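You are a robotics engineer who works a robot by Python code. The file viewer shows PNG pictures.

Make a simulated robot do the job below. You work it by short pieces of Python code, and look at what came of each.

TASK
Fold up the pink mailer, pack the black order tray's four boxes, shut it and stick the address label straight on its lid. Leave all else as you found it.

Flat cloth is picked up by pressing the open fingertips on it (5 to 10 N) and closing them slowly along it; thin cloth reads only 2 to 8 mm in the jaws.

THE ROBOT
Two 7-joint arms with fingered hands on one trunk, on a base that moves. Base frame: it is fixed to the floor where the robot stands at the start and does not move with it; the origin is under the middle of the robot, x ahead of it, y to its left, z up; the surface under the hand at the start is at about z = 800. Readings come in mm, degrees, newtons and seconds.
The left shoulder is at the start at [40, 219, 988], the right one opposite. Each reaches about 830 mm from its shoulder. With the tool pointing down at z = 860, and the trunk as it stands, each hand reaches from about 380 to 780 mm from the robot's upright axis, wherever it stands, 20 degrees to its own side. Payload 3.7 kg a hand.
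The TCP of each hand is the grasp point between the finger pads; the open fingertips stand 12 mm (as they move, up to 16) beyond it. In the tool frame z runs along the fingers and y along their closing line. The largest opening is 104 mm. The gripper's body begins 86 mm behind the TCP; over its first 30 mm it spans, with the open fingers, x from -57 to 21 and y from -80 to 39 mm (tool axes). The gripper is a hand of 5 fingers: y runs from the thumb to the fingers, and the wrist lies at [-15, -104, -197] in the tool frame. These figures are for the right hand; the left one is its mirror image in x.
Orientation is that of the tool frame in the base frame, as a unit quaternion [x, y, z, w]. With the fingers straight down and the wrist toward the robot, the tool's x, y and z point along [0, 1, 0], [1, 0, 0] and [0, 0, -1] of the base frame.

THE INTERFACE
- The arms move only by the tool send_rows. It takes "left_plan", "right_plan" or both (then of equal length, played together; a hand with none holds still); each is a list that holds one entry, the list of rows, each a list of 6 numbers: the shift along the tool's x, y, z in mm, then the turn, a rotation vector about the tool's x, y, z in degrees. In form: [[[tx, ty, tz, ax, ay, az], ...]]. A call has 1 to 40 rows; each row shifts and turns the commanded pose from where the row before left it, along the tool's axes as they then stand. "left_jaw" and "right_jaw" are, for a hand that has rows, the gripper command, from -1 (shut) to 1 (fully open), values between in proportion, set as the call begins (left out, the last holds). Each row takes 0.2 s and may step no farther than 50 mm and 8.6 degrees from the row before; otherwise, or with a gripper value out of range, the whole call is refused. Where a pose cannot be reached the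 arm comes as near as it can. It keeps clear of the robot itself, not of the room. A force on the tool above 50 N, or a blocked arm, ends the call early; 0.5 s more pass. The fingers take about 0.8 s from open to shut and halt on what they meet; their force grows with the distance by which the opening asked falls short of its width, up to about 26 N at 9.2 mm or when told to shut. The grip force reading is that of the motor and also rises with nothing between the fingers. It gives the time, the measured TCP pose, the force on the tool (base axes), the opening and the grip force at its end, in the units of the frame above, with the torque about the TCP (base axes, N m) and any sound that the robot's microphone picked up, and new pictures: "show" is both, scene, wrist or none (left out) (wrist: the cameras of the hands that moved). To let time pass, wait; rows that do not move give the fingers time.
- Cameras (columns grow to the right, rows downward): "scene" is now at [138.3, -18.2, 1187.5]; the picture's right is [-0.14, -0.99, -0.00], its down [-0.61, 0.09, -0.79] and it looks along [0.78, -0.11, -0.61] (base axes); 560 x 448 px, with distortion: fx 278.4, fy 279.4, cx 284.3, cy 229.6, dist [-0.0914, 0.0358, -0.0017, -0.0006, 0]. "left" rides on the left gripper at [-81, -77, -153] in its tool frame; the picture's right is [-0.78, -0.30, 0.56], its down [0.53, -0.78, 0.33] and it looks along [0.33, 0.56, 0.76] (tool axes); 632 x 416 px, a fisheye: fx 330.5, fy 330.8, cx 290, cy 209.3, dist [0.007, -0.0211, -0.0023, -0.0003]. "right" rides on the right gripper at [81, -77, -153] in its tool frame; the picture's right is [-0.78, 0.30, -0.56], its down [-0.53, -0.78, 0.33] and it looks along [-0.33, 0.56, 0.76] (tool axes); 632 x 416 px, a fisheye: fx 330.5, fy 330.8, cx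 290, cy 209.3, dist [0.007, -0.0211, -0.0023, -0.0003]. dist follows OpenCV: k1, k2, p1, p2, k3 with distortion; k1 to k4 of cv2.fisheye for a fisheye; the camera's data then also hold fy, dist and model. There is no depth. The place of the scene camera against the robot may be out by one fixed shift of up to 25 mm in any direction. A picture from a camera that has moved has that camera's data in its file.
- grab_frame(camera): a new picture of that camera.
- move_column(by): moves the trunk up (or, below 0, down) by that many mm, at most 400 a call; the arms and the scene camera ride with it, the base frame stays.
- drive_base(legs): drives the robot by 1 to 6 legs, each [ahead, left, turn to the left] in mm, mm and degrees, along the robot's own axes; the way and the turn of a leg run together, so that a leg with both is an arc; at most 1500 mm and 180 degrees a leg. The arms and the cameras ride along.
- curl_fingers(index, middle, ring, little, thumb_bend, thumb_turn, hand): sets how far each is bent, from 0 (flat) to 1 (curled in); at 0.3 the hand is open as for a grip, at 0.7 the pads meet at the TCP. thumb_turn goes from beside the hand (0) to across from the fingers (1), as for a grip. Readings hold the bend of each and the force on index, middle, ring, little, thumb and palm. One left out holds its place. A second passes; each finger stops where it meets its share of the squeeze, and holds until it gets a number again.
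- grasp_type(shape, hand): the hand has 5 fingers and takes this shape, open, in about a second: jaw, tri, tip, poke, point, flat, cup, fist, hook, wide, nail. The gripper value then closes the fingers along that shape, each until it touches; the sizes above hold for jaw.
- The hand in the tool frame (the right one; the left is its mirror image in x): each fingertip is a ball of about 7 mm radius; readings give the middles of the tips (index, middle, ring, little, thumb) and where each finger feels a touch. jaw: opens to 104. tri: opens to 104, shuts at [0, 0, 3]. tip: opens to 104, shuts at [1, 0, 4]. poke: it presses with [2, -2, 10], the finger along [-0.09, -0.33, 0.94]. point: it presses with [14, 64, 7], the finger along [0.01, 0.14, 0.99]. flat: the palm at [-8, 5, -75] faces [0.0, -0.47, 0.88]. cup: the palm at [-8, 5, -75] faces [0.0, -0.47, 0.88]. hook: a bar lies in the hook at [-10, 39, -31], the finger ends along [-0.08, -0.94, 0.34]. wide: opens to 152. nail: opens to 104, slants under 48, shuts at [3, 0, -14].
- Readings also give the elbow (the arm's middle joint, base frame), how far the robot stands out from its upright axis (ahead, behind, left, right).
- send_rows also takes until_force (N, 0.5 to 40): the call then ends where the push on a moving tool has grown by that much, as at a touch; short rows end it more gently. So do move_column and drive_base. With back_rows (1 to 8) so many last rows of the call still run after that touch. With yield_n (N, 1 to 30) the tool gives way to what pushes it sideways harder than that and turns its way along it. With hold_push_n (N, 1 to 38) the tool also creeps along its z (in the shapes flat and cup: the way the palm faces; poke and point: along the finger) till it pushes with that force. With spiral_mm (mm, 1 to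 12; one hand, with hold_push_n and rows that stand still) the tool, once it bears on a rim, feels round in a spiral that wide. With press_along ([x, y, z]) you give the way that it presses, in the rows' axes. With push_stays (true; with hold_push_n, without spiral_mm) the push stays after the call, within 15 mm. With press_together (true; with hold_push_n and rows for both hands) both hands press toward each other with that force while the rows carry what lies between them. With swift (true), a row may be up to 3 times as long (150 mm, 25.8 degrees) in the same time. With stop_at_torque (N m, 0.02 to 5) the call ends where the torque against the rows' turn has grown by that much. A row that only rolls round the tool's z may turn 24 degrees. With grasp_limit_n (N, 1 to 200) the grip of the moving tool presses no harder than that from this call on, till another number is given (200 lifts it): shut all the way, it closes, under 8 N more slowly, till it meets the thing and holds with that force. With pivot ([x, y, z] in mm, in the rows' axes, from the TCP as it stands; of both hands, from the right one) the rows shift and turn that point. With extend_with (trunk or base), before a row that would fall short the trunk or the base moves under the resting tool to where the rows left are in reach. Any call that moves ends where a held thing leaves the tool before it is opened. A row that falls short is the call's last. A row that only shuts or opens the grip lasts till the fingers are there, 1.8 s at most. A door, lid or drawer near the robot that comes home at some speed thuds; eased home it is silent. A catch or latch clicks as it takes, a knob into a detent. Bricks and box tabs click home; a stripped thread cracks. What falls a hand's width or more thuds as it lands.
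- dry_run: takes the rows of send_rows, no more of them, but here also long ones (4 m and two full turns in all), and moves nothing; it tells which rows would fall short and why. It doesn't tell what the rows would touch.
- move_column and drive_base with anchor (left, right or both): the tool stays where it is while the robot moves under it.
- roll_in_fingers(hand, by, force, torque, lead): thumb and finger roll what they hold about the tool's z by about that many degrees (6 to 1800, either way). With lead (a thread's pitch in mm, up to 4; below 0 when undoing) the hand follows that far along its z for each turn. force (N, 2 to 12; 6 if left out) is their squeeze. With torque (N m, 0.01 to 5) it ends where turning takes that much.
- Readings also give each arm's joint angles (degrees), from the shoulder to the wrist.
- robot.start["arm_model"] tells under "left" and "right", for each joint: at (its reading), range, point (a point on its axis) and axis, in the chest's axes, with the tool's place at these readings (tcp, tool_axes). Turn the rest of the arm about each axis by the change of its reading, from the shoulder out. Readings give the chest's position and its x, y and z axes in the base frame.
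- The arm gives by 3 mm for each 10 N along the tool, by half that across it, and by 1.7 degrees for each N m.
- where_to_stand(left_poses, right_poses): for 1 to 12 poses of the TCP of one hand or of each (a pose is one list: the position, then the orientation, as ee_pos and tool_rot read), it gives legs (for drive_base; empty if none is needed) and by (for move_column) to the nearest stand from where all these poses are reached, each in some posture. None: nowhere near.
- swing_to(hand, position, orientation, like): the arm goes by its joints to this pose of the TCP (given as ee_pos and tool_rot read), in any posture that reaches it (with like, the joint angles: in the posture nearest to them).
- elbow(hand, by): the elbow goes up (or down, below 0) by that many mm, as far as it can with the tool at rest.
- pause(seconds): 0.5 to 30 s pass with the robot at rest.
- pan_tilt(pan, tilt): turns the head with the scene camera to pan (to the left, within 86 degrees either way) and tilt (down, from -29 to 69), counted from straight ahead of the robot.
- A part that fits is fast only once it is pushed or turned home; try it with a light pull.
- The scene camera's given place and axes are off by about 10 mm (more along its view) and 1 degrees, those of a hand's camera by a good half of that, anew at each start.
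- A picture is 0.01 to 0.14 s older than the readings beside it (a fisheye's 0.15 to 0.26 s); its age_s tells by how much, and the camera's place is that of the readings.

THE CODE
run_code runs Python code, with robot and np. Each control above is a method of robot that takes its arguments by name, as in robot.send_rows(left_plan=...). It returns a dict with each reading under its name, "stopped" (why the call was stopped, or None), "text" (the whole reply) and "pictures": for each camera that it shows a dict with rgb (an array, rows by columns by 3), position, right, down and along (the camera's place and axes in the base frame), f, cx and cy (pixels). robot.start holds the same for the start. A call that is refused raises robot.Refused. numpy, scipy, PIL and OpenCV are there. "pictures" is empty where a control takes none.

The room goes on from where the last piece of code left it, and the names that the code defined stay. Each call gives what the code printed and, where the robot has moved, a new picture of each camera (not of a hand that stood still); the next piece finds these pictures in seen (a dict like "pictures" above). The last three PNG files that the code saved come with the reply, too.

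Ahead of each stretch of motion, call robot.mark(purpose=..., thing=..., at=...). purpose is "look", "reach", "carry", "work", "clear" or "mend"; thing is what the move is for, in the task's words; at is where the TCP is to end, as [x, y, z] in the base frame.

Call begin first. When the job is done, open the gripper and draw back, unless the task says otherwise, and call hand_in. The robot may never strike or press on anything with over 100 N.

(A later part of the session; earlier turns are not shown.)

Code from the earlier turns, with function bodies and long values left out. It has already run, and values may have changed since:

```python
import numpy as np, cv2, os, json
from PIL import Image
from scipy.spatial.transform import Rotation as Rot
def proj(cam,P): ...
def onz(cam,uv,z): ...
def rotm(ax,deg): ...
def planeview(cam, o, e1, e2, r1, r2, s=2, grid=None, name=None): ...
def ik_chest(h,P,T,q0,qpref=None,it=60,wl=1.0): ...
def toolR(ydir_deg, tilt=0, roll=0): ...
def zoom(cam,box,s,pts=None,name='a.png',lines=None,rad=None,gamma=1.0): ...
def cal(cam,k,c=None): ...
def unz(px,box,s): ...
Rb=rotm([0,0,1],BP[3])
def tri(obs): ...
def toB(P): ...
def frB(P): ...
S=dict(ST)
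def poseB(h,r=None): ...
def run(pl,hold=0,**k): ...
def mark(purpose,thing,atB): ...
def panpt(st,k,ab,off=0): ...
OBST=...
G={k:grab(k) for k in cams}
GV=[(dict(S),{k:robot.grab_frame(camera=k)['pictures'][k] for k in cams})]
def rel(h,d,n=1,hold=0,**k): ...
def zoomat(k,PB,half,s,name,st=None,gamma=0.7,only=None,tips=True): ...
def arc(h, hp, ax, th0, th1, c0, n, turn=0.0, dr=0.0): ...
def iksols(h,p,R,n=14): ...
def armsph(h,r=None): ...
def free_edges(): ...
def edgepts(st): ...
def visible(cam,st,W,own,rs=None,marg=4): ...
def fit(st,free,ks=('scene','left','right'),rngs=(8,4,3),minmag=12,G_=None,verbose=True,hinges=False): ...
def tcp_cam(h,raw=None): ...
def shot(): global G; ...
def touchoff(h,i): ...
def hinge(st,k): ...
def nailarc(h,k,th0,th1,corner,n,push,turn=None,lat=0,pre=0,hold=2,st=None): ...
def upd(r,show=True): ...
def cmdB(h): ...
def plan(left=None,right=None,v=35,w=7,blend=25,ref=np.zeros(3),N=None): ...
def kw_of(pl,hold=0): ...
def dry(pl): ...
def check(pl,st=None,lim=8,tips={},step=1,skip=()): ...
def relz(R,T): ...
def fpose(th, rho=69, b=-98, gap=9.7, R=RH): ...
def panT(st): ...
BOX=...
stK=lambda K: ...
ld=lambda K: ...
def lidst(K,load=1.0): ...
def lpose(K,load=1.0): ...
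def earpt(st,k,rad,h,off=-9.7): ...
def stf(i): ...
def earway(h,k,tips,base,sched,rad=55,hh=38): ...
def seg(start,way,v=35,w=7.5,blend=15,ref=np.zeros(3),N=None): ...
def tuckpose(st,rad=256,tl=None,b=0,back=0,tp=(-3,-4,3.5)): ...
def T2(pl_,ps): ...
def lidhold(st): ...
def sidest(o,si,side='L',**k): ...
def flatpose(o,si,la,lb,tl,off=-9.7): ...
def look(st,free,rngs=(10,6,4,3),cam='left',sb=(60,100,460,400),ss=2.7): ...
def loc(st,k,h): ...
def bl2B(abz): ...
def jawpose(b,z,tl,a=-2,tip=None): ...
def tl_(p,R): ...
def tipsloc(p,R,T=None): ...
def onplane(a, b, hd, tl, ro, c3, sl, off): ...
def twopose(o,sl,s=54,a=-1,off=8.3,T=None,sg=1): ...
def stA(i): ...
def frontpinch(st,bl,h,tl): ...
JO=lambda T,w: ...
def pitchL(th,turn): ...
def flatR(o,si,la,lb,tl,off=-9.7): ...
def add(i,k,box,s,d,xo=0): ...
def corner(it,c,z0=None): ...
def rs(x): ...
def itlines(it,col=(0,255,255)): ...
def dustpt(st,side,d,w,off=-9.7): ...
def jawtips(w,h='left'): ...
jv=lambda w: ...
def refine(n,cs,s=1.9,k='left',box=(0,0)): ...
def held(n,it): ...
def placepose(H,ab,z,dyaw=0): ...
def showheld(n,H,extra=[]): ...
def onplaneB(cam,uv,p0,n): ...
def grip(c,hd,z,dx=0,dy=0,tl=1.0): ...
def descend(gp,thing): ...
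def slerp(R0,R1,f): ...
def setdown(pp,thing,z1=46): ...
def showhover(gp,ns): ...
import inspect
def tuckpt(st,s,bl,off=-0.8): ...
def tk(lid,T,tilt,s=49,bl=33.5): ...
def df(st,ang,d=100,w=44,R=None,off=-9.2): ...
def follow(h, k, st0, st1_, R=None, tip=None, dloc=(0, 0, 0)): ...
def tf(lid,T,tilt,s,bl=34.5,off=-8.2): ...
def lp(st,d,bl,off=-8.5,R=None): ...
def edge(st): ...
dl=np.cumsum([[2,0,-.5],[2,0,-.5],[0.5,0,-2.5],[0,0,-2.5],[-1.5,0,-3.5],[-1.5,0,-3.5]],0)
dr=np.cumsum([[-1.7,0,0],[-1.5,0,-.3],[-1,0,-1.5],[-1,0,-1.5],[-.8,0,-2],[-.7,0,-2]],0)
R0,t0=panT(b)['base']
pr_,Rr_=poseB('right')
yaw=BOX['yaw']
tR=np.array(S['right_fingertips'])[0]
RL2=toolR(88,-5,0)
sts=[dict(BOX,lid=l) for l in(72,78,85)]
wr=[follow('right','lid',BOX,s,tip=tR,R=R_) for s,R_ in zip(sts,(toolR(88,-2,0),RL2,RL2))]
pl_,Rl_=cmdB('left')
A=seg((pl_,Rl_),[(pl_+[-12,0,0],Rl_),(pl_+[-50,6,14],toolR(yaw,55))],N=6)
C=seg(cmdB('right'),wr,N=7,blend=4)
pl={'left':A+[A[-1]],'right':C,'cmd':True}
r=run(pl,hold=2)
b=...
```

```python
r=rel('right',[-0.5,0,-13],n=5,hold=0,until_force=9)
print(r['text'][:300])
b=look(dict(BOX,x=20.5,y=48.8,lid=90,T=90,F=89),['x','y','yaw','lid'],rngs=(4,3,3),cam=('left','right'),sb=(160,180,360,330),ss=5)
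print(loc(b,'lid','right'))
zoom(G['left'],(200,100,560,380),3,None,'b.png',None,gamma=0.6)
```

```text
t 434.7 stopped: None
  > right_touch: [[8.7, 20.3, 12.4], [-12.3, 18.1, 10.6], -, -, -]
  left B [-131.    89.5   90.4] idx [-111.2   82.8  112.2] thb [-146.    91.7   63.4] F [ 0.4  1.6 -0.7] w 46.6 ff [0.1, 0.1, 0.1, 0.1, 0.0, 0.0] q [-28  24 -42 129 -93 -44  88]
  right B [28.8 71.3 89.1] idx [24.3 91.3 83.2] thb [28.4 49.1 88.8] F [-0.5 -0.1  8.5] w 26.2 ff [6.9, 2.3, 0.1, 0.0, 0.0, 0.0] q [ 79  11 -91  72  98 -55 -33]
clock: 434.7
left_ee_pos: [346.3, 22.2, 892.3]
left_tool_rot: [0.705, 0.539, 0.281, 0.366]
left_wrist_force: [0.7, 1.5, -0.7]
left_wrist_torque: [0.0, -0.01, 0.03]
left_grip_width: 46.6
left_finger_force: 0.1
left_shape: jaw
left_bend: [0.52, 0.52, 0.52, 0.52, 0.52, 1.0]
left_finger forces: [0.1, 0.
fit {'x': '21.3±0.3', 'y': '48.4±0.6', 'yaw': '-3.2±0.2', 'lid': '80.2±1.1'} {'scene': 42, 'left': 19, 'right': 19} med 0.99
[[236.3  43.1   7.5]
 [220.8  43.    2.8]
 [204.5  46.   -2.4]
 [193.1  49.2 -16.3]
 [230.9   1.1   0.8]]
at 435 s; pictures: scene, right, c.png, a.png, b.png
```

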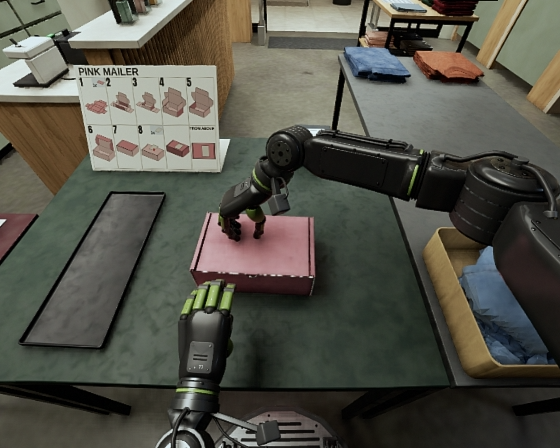

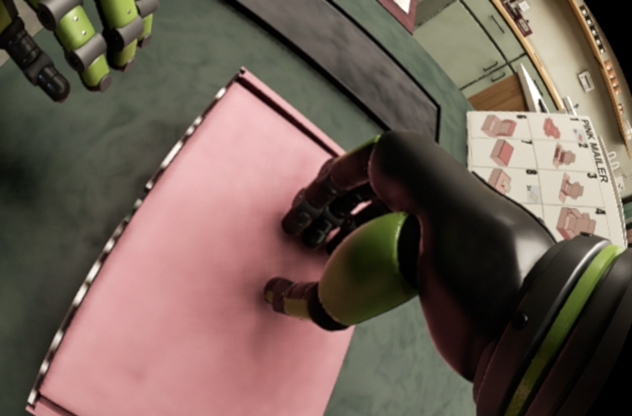

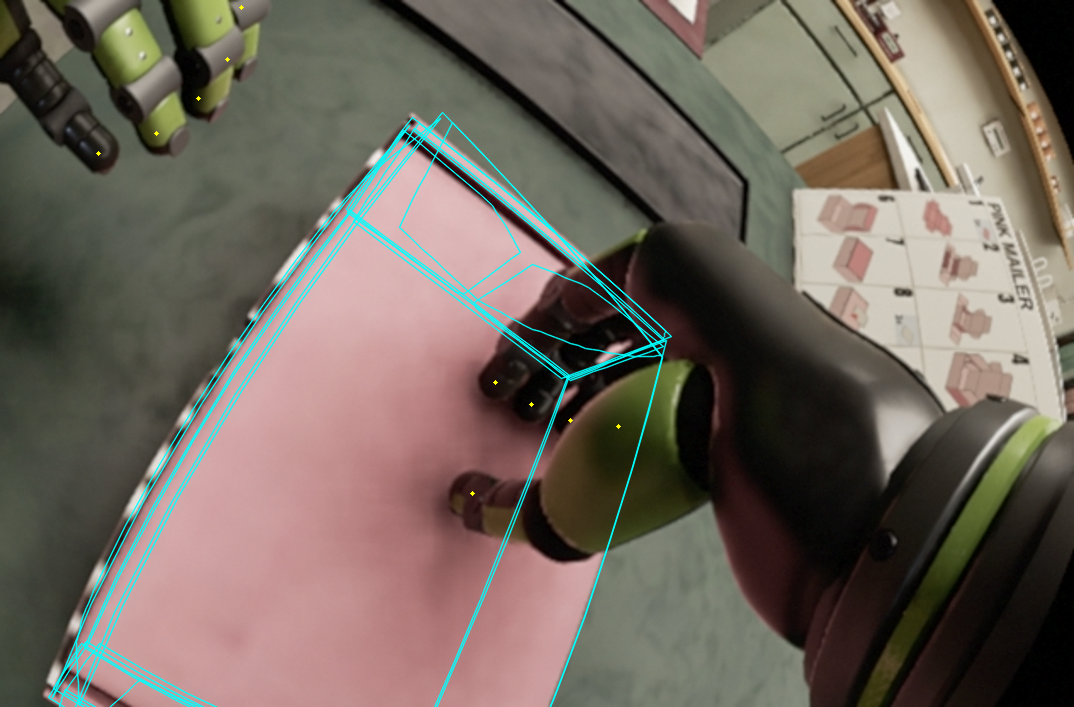

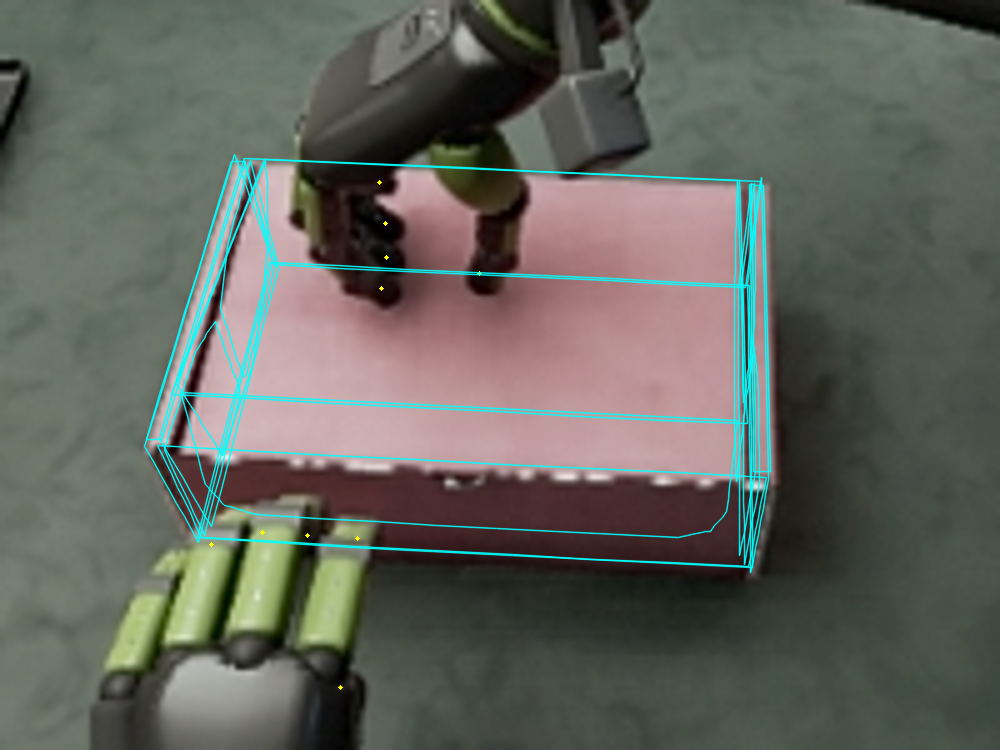

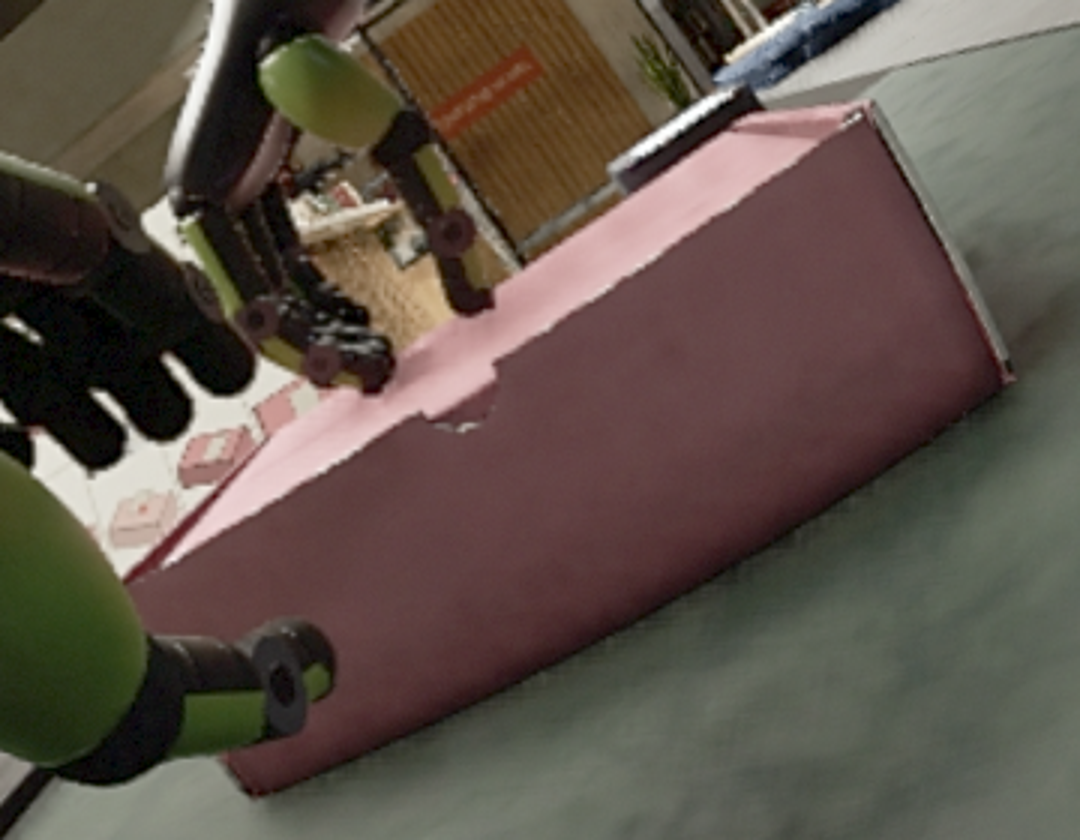

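```python
BOX.update(x=21.0,y=48.6,yaw=-3.2,lid=91.5,T=89,F=89,K=90,dR=89)
print(type(GV),len(GV)); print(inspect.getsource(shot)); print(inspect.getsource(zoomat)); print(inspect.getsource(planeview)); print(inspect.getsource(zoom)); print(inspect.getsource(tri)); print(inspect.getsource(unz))
for i in range(len(GV)-16,len(GV)):
    g=GV[i]; print(i,{k:np.round(toB(np.array(g[k]['position']))) for k in g})
```

```text
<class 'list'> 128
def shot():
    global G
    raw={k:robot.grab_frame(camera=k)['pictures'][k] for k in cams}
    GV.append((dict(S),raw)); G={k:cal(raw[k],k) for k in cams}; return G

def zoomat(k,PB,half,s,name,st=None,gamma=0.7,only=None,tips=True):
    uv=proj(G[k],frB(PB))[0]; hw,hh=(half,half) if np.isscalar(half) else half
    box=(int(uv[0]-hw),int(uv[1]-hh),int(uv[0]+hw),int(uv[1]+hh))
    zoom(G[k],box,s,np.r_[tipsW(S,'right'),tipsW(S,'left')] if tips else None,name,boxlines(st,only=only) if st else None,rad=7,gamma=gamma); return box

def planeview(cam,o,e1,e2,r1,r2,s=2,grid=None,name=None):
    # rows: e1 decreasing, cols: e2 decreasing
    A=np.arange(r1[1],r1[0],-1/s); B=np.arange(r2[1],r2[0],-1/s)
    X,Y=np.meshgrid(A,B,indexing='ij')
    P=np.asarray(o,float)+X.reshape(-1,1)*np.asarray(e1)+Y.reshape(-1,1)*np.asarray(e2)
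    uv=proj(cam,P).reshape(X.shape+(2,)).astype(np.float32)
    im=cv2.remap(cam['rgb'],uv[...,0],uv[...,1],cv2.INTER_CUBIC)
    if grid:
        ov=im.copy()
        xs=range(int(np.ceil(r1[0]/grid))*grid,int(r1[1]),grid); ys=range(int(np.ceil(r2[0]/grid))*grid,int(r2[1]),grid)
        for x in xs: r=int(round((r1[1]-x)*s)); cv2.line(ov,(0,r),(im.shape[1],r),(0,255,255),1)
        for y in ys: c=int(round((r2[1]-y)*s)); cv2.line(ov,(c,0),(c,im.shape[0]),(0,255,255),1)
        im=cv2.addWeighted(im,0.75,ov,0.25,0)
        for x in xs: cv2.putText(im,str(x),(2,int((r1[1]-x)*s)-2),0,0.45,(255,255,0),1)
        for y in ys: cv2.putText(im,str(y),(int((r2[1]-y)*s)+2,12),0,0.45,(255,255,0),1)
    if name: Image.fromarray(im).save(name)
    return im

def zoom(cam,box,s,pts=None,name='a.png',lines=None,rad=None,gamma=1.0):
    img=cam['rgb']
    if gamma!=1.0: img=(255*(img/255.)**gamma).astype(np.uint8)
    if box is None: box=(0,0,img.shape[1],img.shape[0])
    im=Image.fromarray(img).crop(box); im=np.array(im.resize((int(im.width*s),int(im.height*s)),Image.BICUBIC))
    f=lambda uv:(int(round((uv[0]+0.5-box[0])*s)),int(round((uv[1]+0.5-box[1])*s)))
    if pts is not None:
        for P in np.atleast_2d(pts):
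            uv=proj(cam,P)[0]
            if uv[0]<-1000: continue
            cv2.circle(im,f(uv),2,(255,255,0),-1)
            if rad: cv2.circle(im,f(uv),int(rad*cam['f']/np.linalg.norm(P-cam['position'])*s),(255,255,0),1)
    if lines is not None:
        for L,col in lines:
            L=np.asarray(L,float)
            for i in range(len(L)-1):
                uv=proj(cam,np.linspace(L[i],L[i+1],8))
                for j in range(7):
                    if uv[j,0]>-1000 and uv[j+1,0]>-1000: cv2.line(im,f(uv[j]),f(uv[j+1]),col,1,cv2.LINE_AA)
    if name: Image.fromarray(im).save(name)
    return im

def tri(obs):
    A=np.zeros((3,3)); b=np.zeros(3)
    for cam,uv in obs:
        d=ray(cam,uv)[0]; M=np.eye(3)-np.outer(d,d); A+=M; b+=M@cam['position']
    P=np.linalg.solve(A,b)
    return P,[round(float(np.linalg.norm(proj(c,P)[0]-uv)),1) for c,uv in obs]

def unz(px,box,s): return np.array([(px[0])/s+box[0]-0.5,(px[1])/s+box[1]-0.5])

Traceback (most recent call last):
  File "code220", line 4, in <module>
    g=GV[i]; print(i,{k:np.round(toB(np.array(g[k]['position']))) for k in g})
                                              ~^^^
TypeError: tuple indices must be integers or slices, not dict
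at 435 s; pictures: none, as the robot has not moved
```

```python
for i in range(len(GV)-16,len(GV)):
    s_,g=GV[i]; print(i,s_['clock'],{k:np.round(toB(np.array(g[k]['position']))).tolist() for k in g})
ids=[i for i in range(len(GV)) if 406<GV[i][0]['clock']<420]
ims=[]
for i in ids:
    c=cal(GV[i][1]['scene'],'scene')
    ims.append(planeview(c,frB([0,0,71]),Rb[:,0],Rb[:,1],(290,580),(-220,10),s=4).astype(float))
im=np.mean(ims,0).astype(np.uint8); Image.fromarray(im).save('a.png'); print(ids,im.shape)
c=cal(GV[ids[2]][1]['right'],'right'); zoom(c,(350,310,490,416),8,None,'b.png',gamma=0.55)
i=[i for i in range(len(GV)) if 411<GV[i][0]['clock']<412][0]
c=cal(GV[i][1]['right'],'right'); zoom(c,(350,310,490,416),8,None,'b.png',gamma=0.55)
c=cal(GV[ids[-1]][1]['scene'],'scene'); zoom(c,(130,110,230,180),11,None,'c.png',gamma=1.2)
```

```text
112 398.1 {'scene': [-342.0, -4.0, 571.0], 'right': [-160.0, -166.0, 163.0], 'left': [-105.0, 57.0, 233.0]}
113 400.6 {'scene': [-341.0, -5.0, 571.0], 'right': [-160.0, -166.0, 163.0], 'left': [-119.0, -1.0, 364.0]}
114 403.6 {'scene': [-341.0, -5.0, 572.0], 'right': [-160.0, -166.0, 161.0], 'left': [-76.0, 2.0, 318.0]}
115 406.2 {'scene': [-342.0, -5.0, 572.0], 'right': [-160.0, -166.0, 161.0], 'left': [-114.0, 5.0, 199.0]}
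116 407.9 {'scene': [-343.0, -5.0, 572.0], 'right': [-159.0, -167.0, 161.0], 'left': [-135.0, 5.0, 136.0]}
117 411.2 {'scene': [-341.0, -6.0, 571.0], 'right': [-98.0, -264.0, 217.0], 'left': [-165.0, 5.0, 235.0]}
118 413.0 {'scene': [-341.0, -6.0, 571.0], 'right': [-109.0, -215.0, 220.0], 'left': [-170.0, 7.0, 230.0]}
119 414.9 {'scene': [-342.0, -6.0, 571.0], 'right': [-140.0, -211.0, 187.0], 'left': [-221.0, 11.0, 200.0]}
120 419.0 {'scene': [-342.0, -5.0, 572.0], 'right': [-148.0, -214.0, 171.0], 'left': [-217.0, 9.0, 223.0]}
121 423.4 {'scene': [-341.0, -4.0, 569.0], 'right': [-14.0, -18.0, 293.0], 'left': [-250.0, 14.0, 186.0]}
122 426.1 {'scene': [-341.0, -4.0, 569.0], 'right': [-40.0, -17.0, 272.0], 'left': [-257.0, 15.0, 116.0]}
123 427.8 {'scene': [-341.0, -4.0, 569.0], 'right': [-43.0, -16.0, 269.0], 'left': [-255.0, 13.0, 107.0]}
124 429.9 {'scene': [-341.0, -3.0, 569.0], 'right': [-48.0, -17.0, 263.0], 'left': [-254.0, 14.0, 93.0]}
125 430.6 {'scene': [-341.0, -4.0, 569.0], 'right': [-49.0, -18.0, 264.0], 'left': [-257.0, 13.0, 92.0]}
126 433.2 {'scene': [-341.0, -3.0, 569.0], 'right': [-55.0, 9.0, 259.0], 'left': [-304.0, 18.0, 116.0]}
127 434.7 {'scene': [-342.0, -3.0, 569.0], 'right': [-57.0, 10.0, 248.0], 'left': [-304.0, 18.0, 116.0]}
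[115, 116, 117, 118, 119, 120] (1160, 920, 3)
at 435 s; pictures: a.png, b.png, c.png
```

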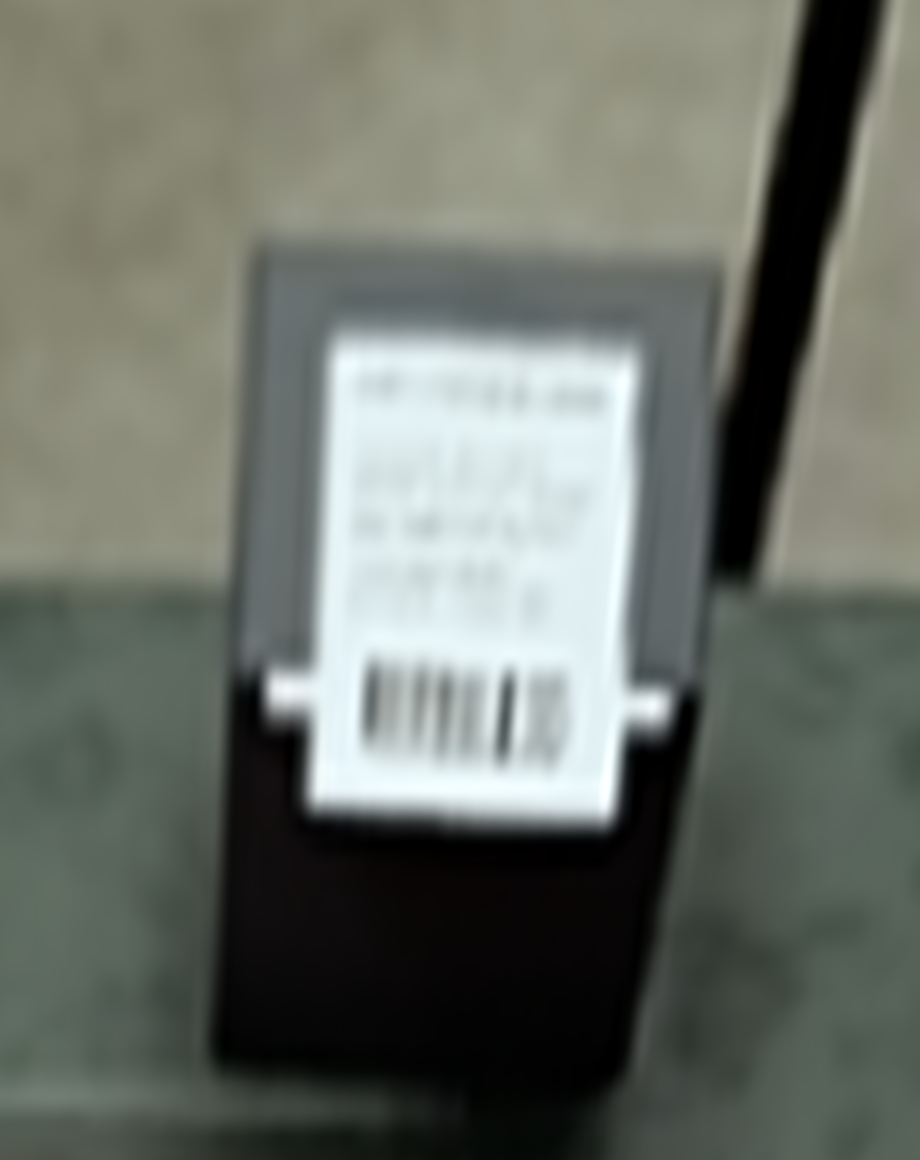

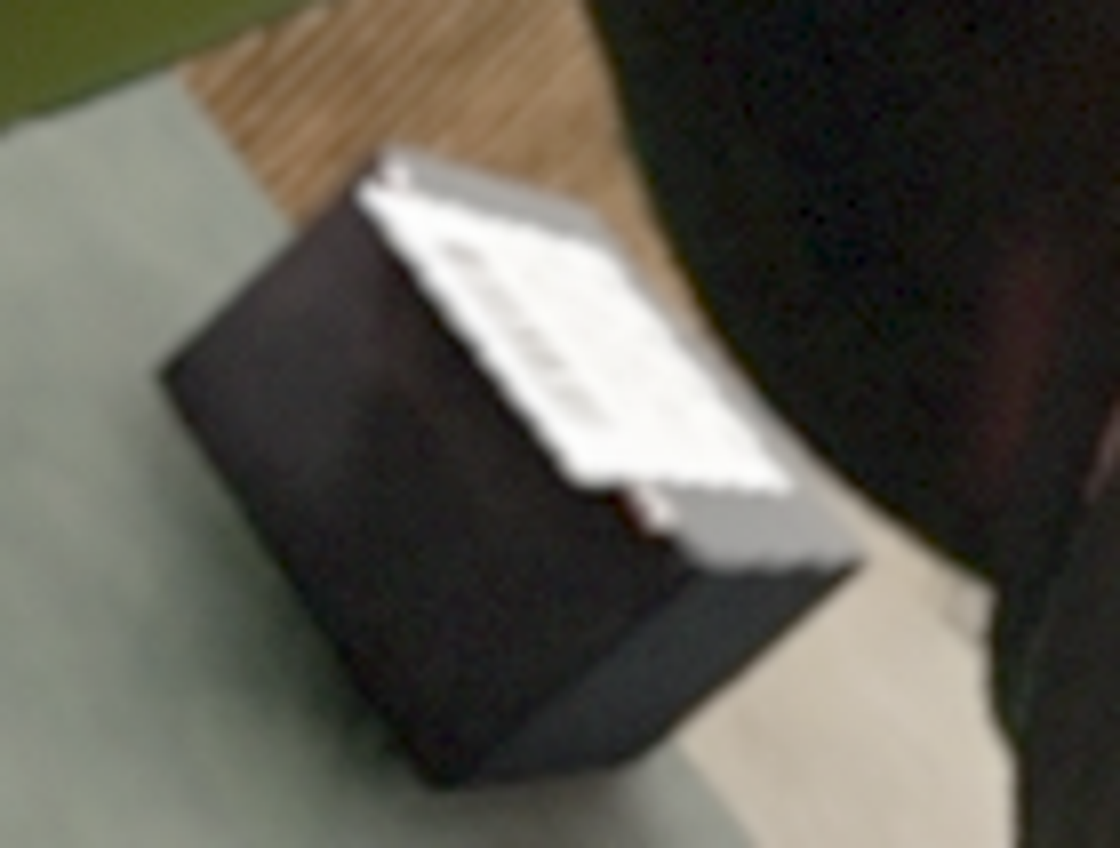

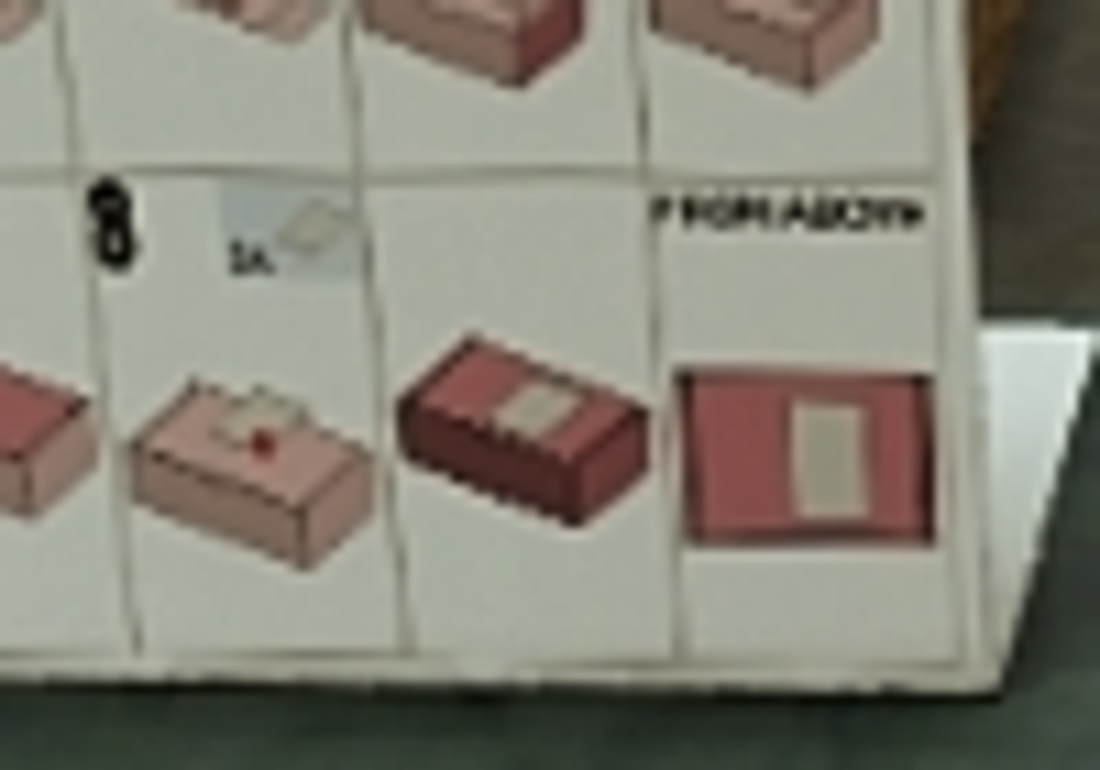

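```python
cs=cal(GV[117][1]['scene'],'scene'); cr=cal(GV[117][1]['right'],'right')
bx=(350,310,490,416)
sc={'FL':(307,808),'FR':(613,827),'BR':(638,347),'BL':(332,335),'dFLt':(238,668),'dFRt':(698,688),'dBRt':(720,262),'dBLt':(255,243),'dFLb':(213,1065),'dFRb':(625,1085)}
rr={'FL':(360,190),'FR':(573,482),'BR':(795,489),'BL':(590,238),'dFLt':(383,147),'dFRt':(702,570),'dBRt':(865,558),'dBLt':(595,210),'dFLb':(157,376),'dFRb':(438,790)}
LB={}
for k in sc:
    uv=proj(cs,frB([580-sc[k][1]/4,10-sc[k][0]/4,71]))[0]
    P,e=tri([(cs,uv),(cr,unz(rr[k],bx,8))]); LB[k]=toB(P); print(k,np.round(LB[k],1),e)
print(OBST)
print({k:S[k] for k in S if 'left_' not in k and 'right_' not in k and k!='text'})
```

```text
FL [377.5 -67.   72. ] [0.2, 0.4]
FR [ 373.6 -143.4   71. ] [0.1, 0.1]
BR [ 489.5 -149.3   73.8] [0.3, 0.4]
BL [486.2 -71.9  76.3] [0.1, 0.2]
dFLt [411.4 -49.4  72.1] [0.0, 0.1]
dFRt [ 411.6 -165.3   68.9] [0.0, 0.1]
dBRt [ 513.2 -169.6   71.4] [0.1, 0.2]
dBLt [519.6 -54.7  72.3] [0.5, 0.8]
dFLb [413.5 -49.7  -0.5] [0.4, 0.7]
dFRb [ 401.7 -166.6    3.1] [0.2, 0.3]
{'basket': ((-225, -700, -5), (42, -350, 95)), 'disp': ((398, -168, -5), (520, -48, 75)), 'tray': ((-190, 338, -5), (265, 515, 11)), 'card': ((345, 183, -5), (520, 600, 260))}
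{'stopped': None, 'clock': 434.7, 'trunk travel left (down, up)': [-432.0, 39.0], 'robot x, y, heading': [-4.1, -0.9, -12.3], 'stands out': [557.0, 321.0, 413.0, 325.0], 'chest position': [-0.5, -0.4, 1194.6], 'chest axes': [[0.9781, -0.208, -0.0002], [0.208, 0.9781, -0.0004], [0.0003, 0.0004, 1.0]], 'head pan, tilt': [0.1, 50.1], 'pictures': {'scene': {'position': array([ 138.3,  -18.2, 1187.5]), 'right': array([-0.1416, -0.9899, -0.0011]), 'down': array([-0.6067,  0.0876, -0.7901]), 'along': array([ 0.7822, -0.1112, -0.613 ]), 'f': 278.4, 'cx': 284.3, 'cy': 229.6, 'fy': 279.4, 'dist': array([-0.0914,  0.0358, -0.0017, -0.0006,  0.    ]), 'model': 'radial', 'age_s': 0.029, 'rgb': array([[[88, 83, 65],
        [88, 84, 66],
        [86, 83, 64],
        ...,
        [20, 12, 10],
        [19, 12, 10],
        [18, 10,  9]],

       [[91, 86, 69],
        [93, 88, 70],
        [92, 88, 69],
        ...,
        [20, 11,  9],
        [19, 11,  9],
        [18, 11,  9]],

       [[96, 91, 73],
        [97, 93, 75],
        [96, 92, 74],
        ...,
        [18,  9,  5],
        [17,  8,  5],
        [19, 10,  8]],

       ...,

       [[ 1,  1,  0],
        [ 0,  0,  0],
        [ 0,  0,  0],
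        ...,
        [39, 50, 40],
        [40, 50, 40],
        [43, 51, 42]],

       [[ 1,  1,  1],
        [ 0,  1,  0],
        [ 0,  0,  0],
        ...,
        [39, 50, 41],
        [39, 49, 40],
        [40, 49, 40]],

       [[ 2,  1,  1],
        [ 0,  0,  0],
        [ 1,  1,  1],
        ...,
        [40, 50, 41],
        [41, 51, 42],
        [40, 50, 40]]], shape=(448, 560, 3), dtype=uint8)}, 'right': {'position': array([ 314.4, -213.6, 1174.3]), 'right': array([ 0.2983, -0.7769,  0.5545]), 'down': array([-0.7771, -0.5349, -0.3316]), 'along': array([ 0.5543, -0.3319, -0.7632]), 'f': 330.5, 'cx': 290.0, 'cy': 209.3, 'fy': 330.8, 'dist': array([ 0.007 , -0.0211, -0.0023, -0.0003]), 'model': 'fisheye', 'age_s': 0.201, 'rgb': array([[[ 4,  4,  5],
        [ 5,  4,  5],
        [ 5,  3,  5],
        ...,
        [ 0,  0,  0],
        [ 1,  0,  1],
        [ 0,  0,  0]],

       [[ 4,  5,  4],
        [ 3,  3,  3],
        [ 4,  3,  4],
        ...,
        [ 1,  0,  0],
        [ 0,  0,  0],
        [ 0,  0,  0]],

       [[ 2,  4,  2],
        [ 2,  2,  1],
        [ 2,  1,  0],
        ...,
        [ 0,  0,  0],
        [ 0,  0,  0],
        [ 0,  1,  0]],

       ...,

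       [[13, 10,  7],
        [10,  8,  5],
        [11,  9,  7],
        ...,
        [ 0,  0,  0],
        [ 0,  0,  0],
        [ 0,  0,  1]],

       [[11,  8,  6],
        [10,  8,  5],
        [ 9,  8,  6],
        ...,
        [ 0,  0,  0],
        [ 0,  0,  1],
        [ 0,  0,  1]],

       [[12,  9,  6],
        [11,  8,  6],
        [ 9,  8,  6],
        ...,
        [ 0,  0,  1],
        [ 0,  0,  1],
        [ 0,  0,  0]]], shape=(416, 632, 3), dtype=uint8)}, 'left': {'position': array([ 502.7,    9.3, 1155.1]), 'right': array([-0.2981, -0.7754, -0.5567]), 'down': array([-0.7768,  0.536 , -0.3305]), 'along': array([ 0.5546,  0.334 , -0.7621]), 'f': 330.5, 'cx': 290.0, 'cy': 209.3, 'fy': 330.8, 'dist': array([ 0.007 , -0.0211, -0.0023, -0.0003]), 'model': 'fisheye', 'age_s': 0.235, 'rgb': array([[[110, 103,  82],
        [111, 104,  82],
        [114, 106,  84],
        ...,
        [  0,   1,   1],
        [  0,   0,   0],
        [  0,   1,   1]],

       [[113, 105,  84],
        [114, 106,  85],
        [117, 109,  87],
        ...,
        [  0,   0,   1],
        [  0,   0,   0],
        [  1,   1,   1]],

       [[117, 107,  87],
        [118, 110,  89],
        [120, 112,  90],
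        ...,
        [  0,   0,   0],
        [  0,   0,   0],
        [  0,   0,   0]],

       ...,

       [[ 36,  27,  26],
        [ 36,  28,  26],
        [ 36,  29,  27],
        ...,
        [  1,   0,   0],
        [  0,   0,   0],
        [  0,   0,   0]],

       [[ 35,  28,  26],
        [ 35,  28,  26],
        [ 35,  28,  25],
        ...,
        [  0,   0,   0],
        [  0,   0,   0],
        [  1,   1,   1]],

       [[ 35,  29,  26],
        [ 35,  29,  26],
        [ 35,  28,  26],
        ...,
        [  1,   0,   0],
        [  0,   0,   0],
        [  0,   0,   0]]], shape=(416, 632, 3), dtype=uint8)}}, 'arm_model': {'left': {'at': [84.95, 8.72, -34.63, 79.37, 33.9, -114.93, 35.33], 'range': [[-66.0, 170.0], [-23.0, 147.0], [-147.0, 147.0], [2.0, 144.0], [-164.0, 164.0], [-115.0, 115.0], [-172.0, 172.0]], 'point': [[38.9, 151.8, 0.4], [38.9, 220.4, 0.4], [132.6, 234.8, -7.8], [354.4, 257.2, -10.7], [404.7, 213.2, 58.0], [471.7, 109.1, 213.9], [504.8, 109.0, 170.0]], 'axis': [[0.0, -1.0, 0.0012], [0.087, 0.0012, 0.9962], [-0.9847, -0.1515, 0.0862], [0.0749, -0.814, -0.576], [-0.3363, 0.5232, -0.7831], [-0.4614, -0.8164, -0.3473], [-0.6027, 0.0012, 0.798]], 'slides': [False, False, False, False, False, False, False], 'tcp': [576.3, 93.8, 16.8], 'tool_axes': [[-0.0001, 1.0, -0.0015], [1.0, 0.0001, 0.0011], [0.0011, -0.0015, -1.0]]}, 'right': {'at': [3.63, 124.97, 25.76, 117.89, 111.14, -66.49, 41.16], 'range': [[-66.0, 170.0], [-23.0, 147.0], [-147.0, 147.0], [2.0, 144.0], [-164.0, 164.0], [-115.0, 115.0], [-172.0, 172.0]], 'point': [[38.9, -149.4, 0.8], [38.9, -217.9, 0.9], [35.4, -295.8, 55.4], [44.7, -472.6, 190.9], [126.4, -428.2, 214.0], [284.0, -308.0, 233.4], [317.1, -308.1, 189.5]], 'axis': [[0.0, -1.0, 0.0012], [-0.9979, -0.0001, -0.0645], [-0.037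, -0.8187, 0.573], [-0.4813, 0.5171, 0.7078], [0.7914, 0.6036, 0.0972], [0.5252, -0.7525, 0.3974], [0.6027, -0.0008, -0.798]], 'slides': [False, False, False, False, False, False, False], 'tcp': [388.6, -293.2, 36.2], 'tool_axes': [[0.0, 1.0, -0.001], [1.0, 0.0, 0.0011], [0.0011, -0.001, -1.0]]}}, "left joints allow a turn about the tool's z of": [90.0, -30.0], "right joints allow a turn about the tool's z of": [150.0, -50.0], 'stopped in row 5 (left hand)': "the force on the tool changed by as much as was asked; the commanded pose now lies on the row's line, as far along as the tool got", 'stopped in row 7 (right hand)': "the force on the tool changed by as much as was asked; the commanded pose now lies on the row's line, as far along as the tool got", 'stopped in row 8 (right hand)': "the force on the tool changed by as much as was asked; the commanded pose now lies on the row's line, as far along as the tool got", 'stopped in row 3 (left hand)': "the force on the tool changed by as much as was asked; the commanded pose now lies on the row's line, as far along as the tool got", 'stopped in row 8 (left hand)': 'the held thing left the tool; the commanded pose is now the measured one', 'heard': 'click, click', 'stopped in row 4 (left hand)': "the force on the tool changed by as much as was asked; the commanded pose now lies on the row's line, as far along as the tool got", 'stopped in row 2 (right hand)': 'the held thing left the tool; the commanded pose is now the measured one'}
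at 435 s; pictures: none, as the robot has not moved
```

```python
def quatB(R): return [float(v) for v in Rot.from_matrix(Rb@R).as_quat()]
def pz(p,R): return [float(v) for v in frB(p)]+quatB(R)
Rg=toolR(-3,62); pg=np.array([389,-105,73.])
Rp=toolR(-3,55); pp=np.array([-22,30,100.])
for poses in([pz(pg,Rg)],[pz(pg,Rg),pz(pp,Rp)]):
    r=robot.where_to_stand(right_poses=poses); print(r['text'][:400])
r=robot.where_to_stand(right_poses=[pz(pg,Rg),pz(pp,Rp)],left_poses=[pz([60,28,90],toolR(-60,15))]); print(r['text'][:400])
c=cal(GV[115][1]['scene'],'scene'); zoom(c,(0,330,560,448),2,None,'a.png',gamma=0.6)
st0=robot.start['pictures']['scene']; zoom(st0,None,2,None,'b.png',gamma=0.7)
print(robot.start['stands out'],[ (i,GV[i][0]['stands out']) for i in range(0,len(GV),12)])
```

```text
legs: [[225.0, 75.0, 0.0]]
by: 0.0
legs: [[75.0, 0.0, 0.0], [0.0, 0.0, 15.0]]
by: -200.0
legs: [[150.0, 75.0, 0.0], [0.0, 0.0, 15.0]]
by: 0.0
[655.0, 428.0, 327.0, 555.0] [(0, [520.0, 319.0, 474.0, 401.0]), (12, [430.0, 319.0, 503.0, 401.0]), (24, [432.0, 321.0, 469.0, 375.0]), (36, [494.0, 318.0, 479.0, 509.0]), (48, [526.0, 315.0, 563.0, 336.0]), (60, [491.0, 315.0, 545.0, 341.0]), (72, [434.0, 319.0, 532.0, 576.0]), (84, [508.0, 319.0, 540.0, 406.0]), (96, [588.0, 319.0, 577.0, 557.0]), (108, [518.0, 320.0, 589.0, 503.0]), (120, [499.0, 320.0, 379.0, 541.0])]
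at 435 s; pictures: scene, a.png, b.png
```

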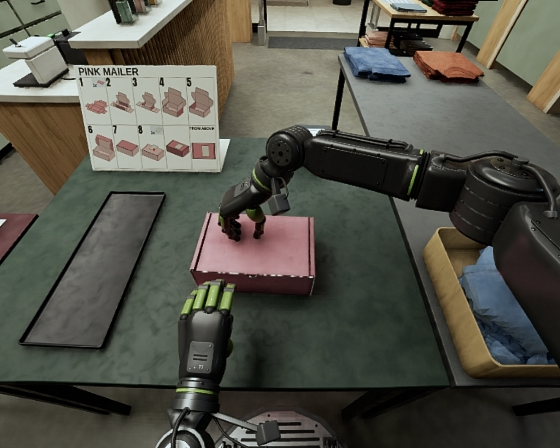

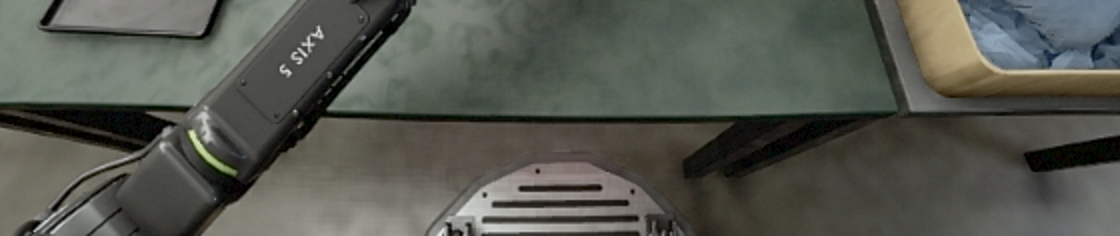

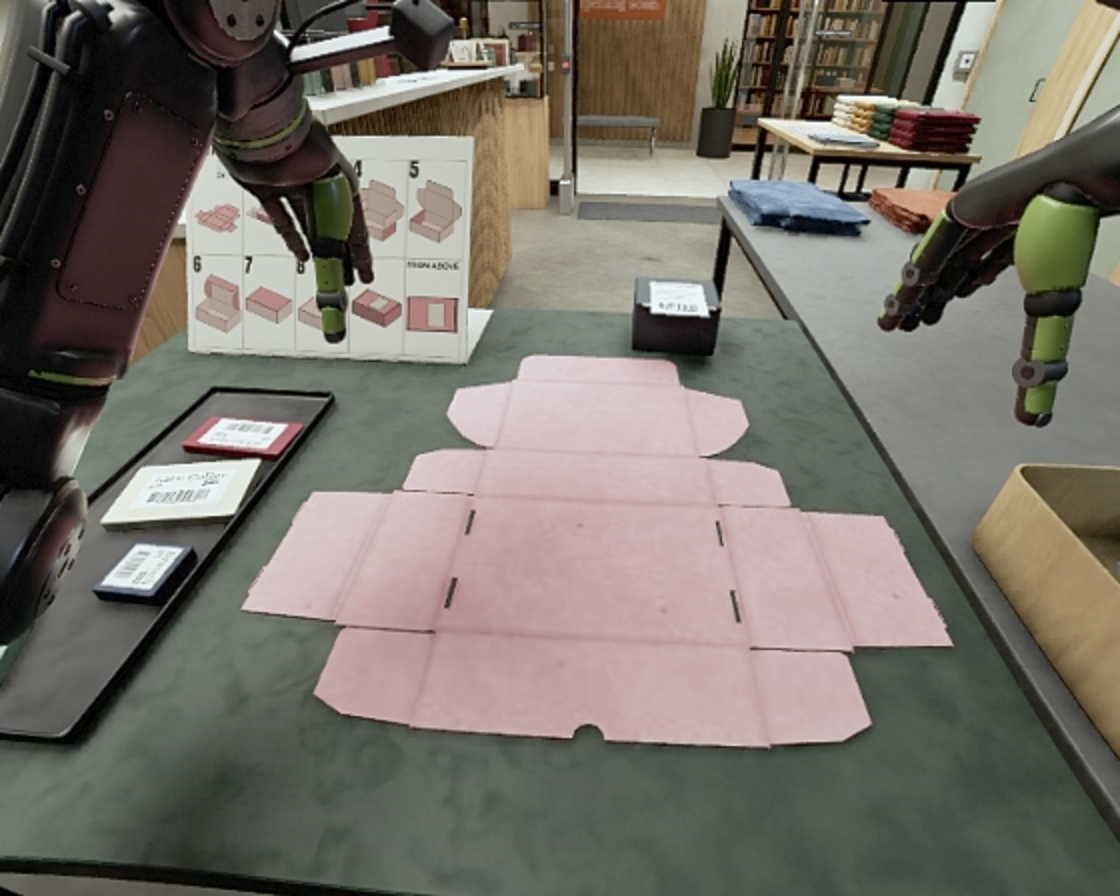

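```python
c=cal(GV[115][1]['scene'],'scene')
for nm,uv,z in[('leg R',(346,418),0),('leg R2',(366,417),0),('leg L',(128,410),0),('base front',(280,405.5),250),('base front',(280,405.5),350)]:
    print(nm,np.round(toB(onz(c,np.array(uv,float),z)[0] if np.ndim(onz(c,np.array(uv,float),z))>1 else onz(c,np.array(uv,float),z))))
def ikS(h,p,R,stand,q0=None,**k):
    da,turn,dz=stand; Cx=rotm([0,0,1],S['robot x, y, heading'][2]+turn); cp=np.array(S['chest position'])+Rb@[da,0,dz]
    q,e,ea,pts=ik_chest(h,Cx.T@(frB(p)-cp),Cx.T@Rb@R,S[h+'_joint angles'] if q0 is None else q0,**k)
    return np.round(q),round(e,1),round(ea,1),np.round(toB(pts@Cx.T+cp))
Rg=toolR(-3,62)
for stand in[(0,25,-100),(0,30,-100),(30,25,-100),(30,25,-50),(0,35,-50),(40,15,-150)]:
    print(stand)
    for h,p,R,q0 in[('right',pg,Rg,[60,20,-40,50,0,0,0]),('right',pp,toolR(-3,55),[10,40,-50,130,60,-50,-60]),('left',[60,28,90],toolR(-55,20),[60,10,-50,70,-40,-60,40])]:
        q,e,ea,pts=ikS(h,np.array(p,float),R,stand,q0); print('  ',h,q,e,ea,'sh',pts[1],'el',pts[3],'wr',pts[5])
```

```text
leg R [-235. -285. -802.]
leg R2 [-233. -370. -802.]
leg L [-207.  635. -802.]
base front [-214.   -8. -552.]
base front [-226.   -7. -452.]
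(0, 25, -100)
   right [ 42.   1.  32.  57.  -6.   5. -15.] 0.0 0.0 sh [-339. -186.  294.] el [-128. -106.   70.] wr [ 165. -108.   73.]
   right [-38. -23. -15. 133.  10.   3. -60.] 46.6 29.6 sh [-339. -186.  294.] el [-540. -138.   52.] wr [-267.  -32.   69.]
   left [ 67.   4. -67.  77.  80. -49. -20.] 0.0 0.0 sh [-522.  212.  293.] el [-255.  341.  179.] wr [-23. 172. 240.]
(0, 30, -100)
   right [ 38.   4.  34.  63. -10.   2.  -8.] 0.0 0.0 sh [-324. -175.  294.] el [-128. -100.   55.] wr [ 165. -108.   73.]
   right [-38. -23. -13. 135.  33.   5. -81.] 33.9 29.1 sh [-324. -175.  294.] el [-528. -144.   52.] wr [-260.  -27.   76.]
   left [ 70.  -2. -70.  70.  85. -48. -25.] 0.0 0.0 sh [-541.  206.  293.] el [-266.  328.  190.] wr [-23. 172. 240.]
(30, 25, -100)
   right [ 36.  -2.  31.  68. -12.   0.  -7.] 0.0 0.0 sh [-309. -186.  294.] el [-127. -100.   48.] wr [ 165. -108.   73.]
   right [ -17.   -5.  -39.  134.   91.   61. -126.] 0.0 0.0 sh [-309. -186.  294.] el [-395. -183.  -12.] wr [-244.   26.  128.]
   left [ 65.   8. -67.  86.  75. -50. -14.] 0.0 0.0 sh [-492.  212.  293.] el [-239.  357.  168.] wr [-23. 172. 240.]
(30, 25, -50)
   right [ 35.  -0.  29.  59.   2.  10. -18.] 0.0 0.0 sh [-309. -186.  344.] el [-128. -114.   93.] wr [ 165. -108.   73.]
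   right [ -14.    5.  -43.  127.   91.   69. -114.] 0.0 0.0 sh [-309. -186.  344.] el [-359. -226.   32.] wr [-244.   26.  128.]
   left [ 60.   8. -68.  83.  73. -47. -18.] 0.0 0.0 sh [-492.  212.  343.] el [-251.  351.  191.] wr [-23. 172. 240.]
(0, 35, -50)
   right [ 33.   8.  38.  60.  -4.   8. -10.] 0.0 0.0 sh [-309. -162.  344.] el [-128. -105.   89.] wr [ 165. -108.   73.]
   right [ -17.    7.  -32.  130.   93.   70. -113.] 0.0 0.0 sh [-309. -162.  344.] el [-356. -229.   37.] wr [-244.   26.  128.]
   left [ 66.  -9. -73.  61.  89. -45. -36.] 0.0 0.0 sh [-559.  199.  343.] el [-285.  303.  222.] wr [-23. 172. 240.]
(40, 15, -150)
   right [ 43. -10.  24.  65. -28.  -4.   5.] 0.0 0.0 sh [-333. -206.  244.] el [-124. -103.   27.] wr [ 165. -108.   73.]
   right [-57. -23. -40. 138. -23.   1. -36.] 113.9 26.8 sh [-332. -206.  244.] el [-592. -133.   74.] wr [-323.  -16.   71.]
   left [ 66.  20. -59. 100.  70. -57.  -1.] 0.0 0.0 sh [-444.  218.  243.] el [-196.  380.  127.] wr [-23. 172. 240.]
at 435 s; pictures: none, as the robot has not moved
```

```python
res=[]
for i,(s_,g) in enumerate(GV):
    for k in g:
        try: c=cal(g[k],k)
        except Exception as ex: continue
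        P=frB([-400,0,20]); d=P-c['position']; ang=np.degrees(np.arccos(d@c['along']/np.linalg.norm(d)))
        uv=proj(c,P)[0]; H,W=c['rgb'].shape[:2]
        res.append((round(ang),i,k,np.round(uv).tolist(),0<=uv[0]<W and 0<=uv[1]<H))
res.sort(key=lambda x:(not x[4],x[0])); print(res[:12])
```

```text
[(17, 30, 'right', [298.0, 113.0], np.True_), (17, 31, 'right', [298.0, 113.0], np.True_), (17, 32, 'right', [298.0, 113.0], np.True_), (22, 29, 'right', [346.0, 95.0], np.True_), (30, 33, 'right', [379.0, 64.0], np.True_), (35, 21, 'right', [478.0, 132.0], np.True_), (36, 5, 'right', [408.0, 37.0], np.True_), (36, 6, 'right', [408.0, 37.0], np.True_), (36, 8, 'right', [403.0, 33.0], np.True_), (37, 7, 'right', [407.0, 30.0], np.True_), (38, 9, 'right', [416.0, 33.0], np.True_), (38, 10, 'right', [417.0, 29.0], np.True_)]
at 435 s; pictures: none, as the robot has not moved
```

```python
for i,n in((30,'a.png'),(21,'b.png')):
    c=cal(GV[i][1]['right'],'right'); print(i,toB(c['position']),GV[i][0]['chest position'],GV[i][0]['robot x, y, heading'])
    L=[]
    for rad,col in((100,(255,255,0)),(150,(255,0,0))):
        L.append(([frB([-467+rad*np.cos(t),-4+rad*np.sin(t),0]) for t in np.radians(np.arange(-120,121,15))],col))
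    L.append(([frB([-467,-4,z]) for z in(-100,100,300)],(0,255,255)))
    L.append(([frB([-251,y,0]) for y in(-300,0,300)],(0,255,0)))
    zoom(c,None,1.8,None,n,L,gamma=0.6)
```

```text
30 [-114.25764869 -106.62326417  372.72268959] [4.0, -0.6, 1198.8] [-4.1, -0.9, -12.3]
21 [-288.79867685 -159.82023622  178.10838892] [-0.8, 1.7, 1195.8] [-4.1, -0.9, -12.3]
at 435 s; pictures: a.png, b.png
```

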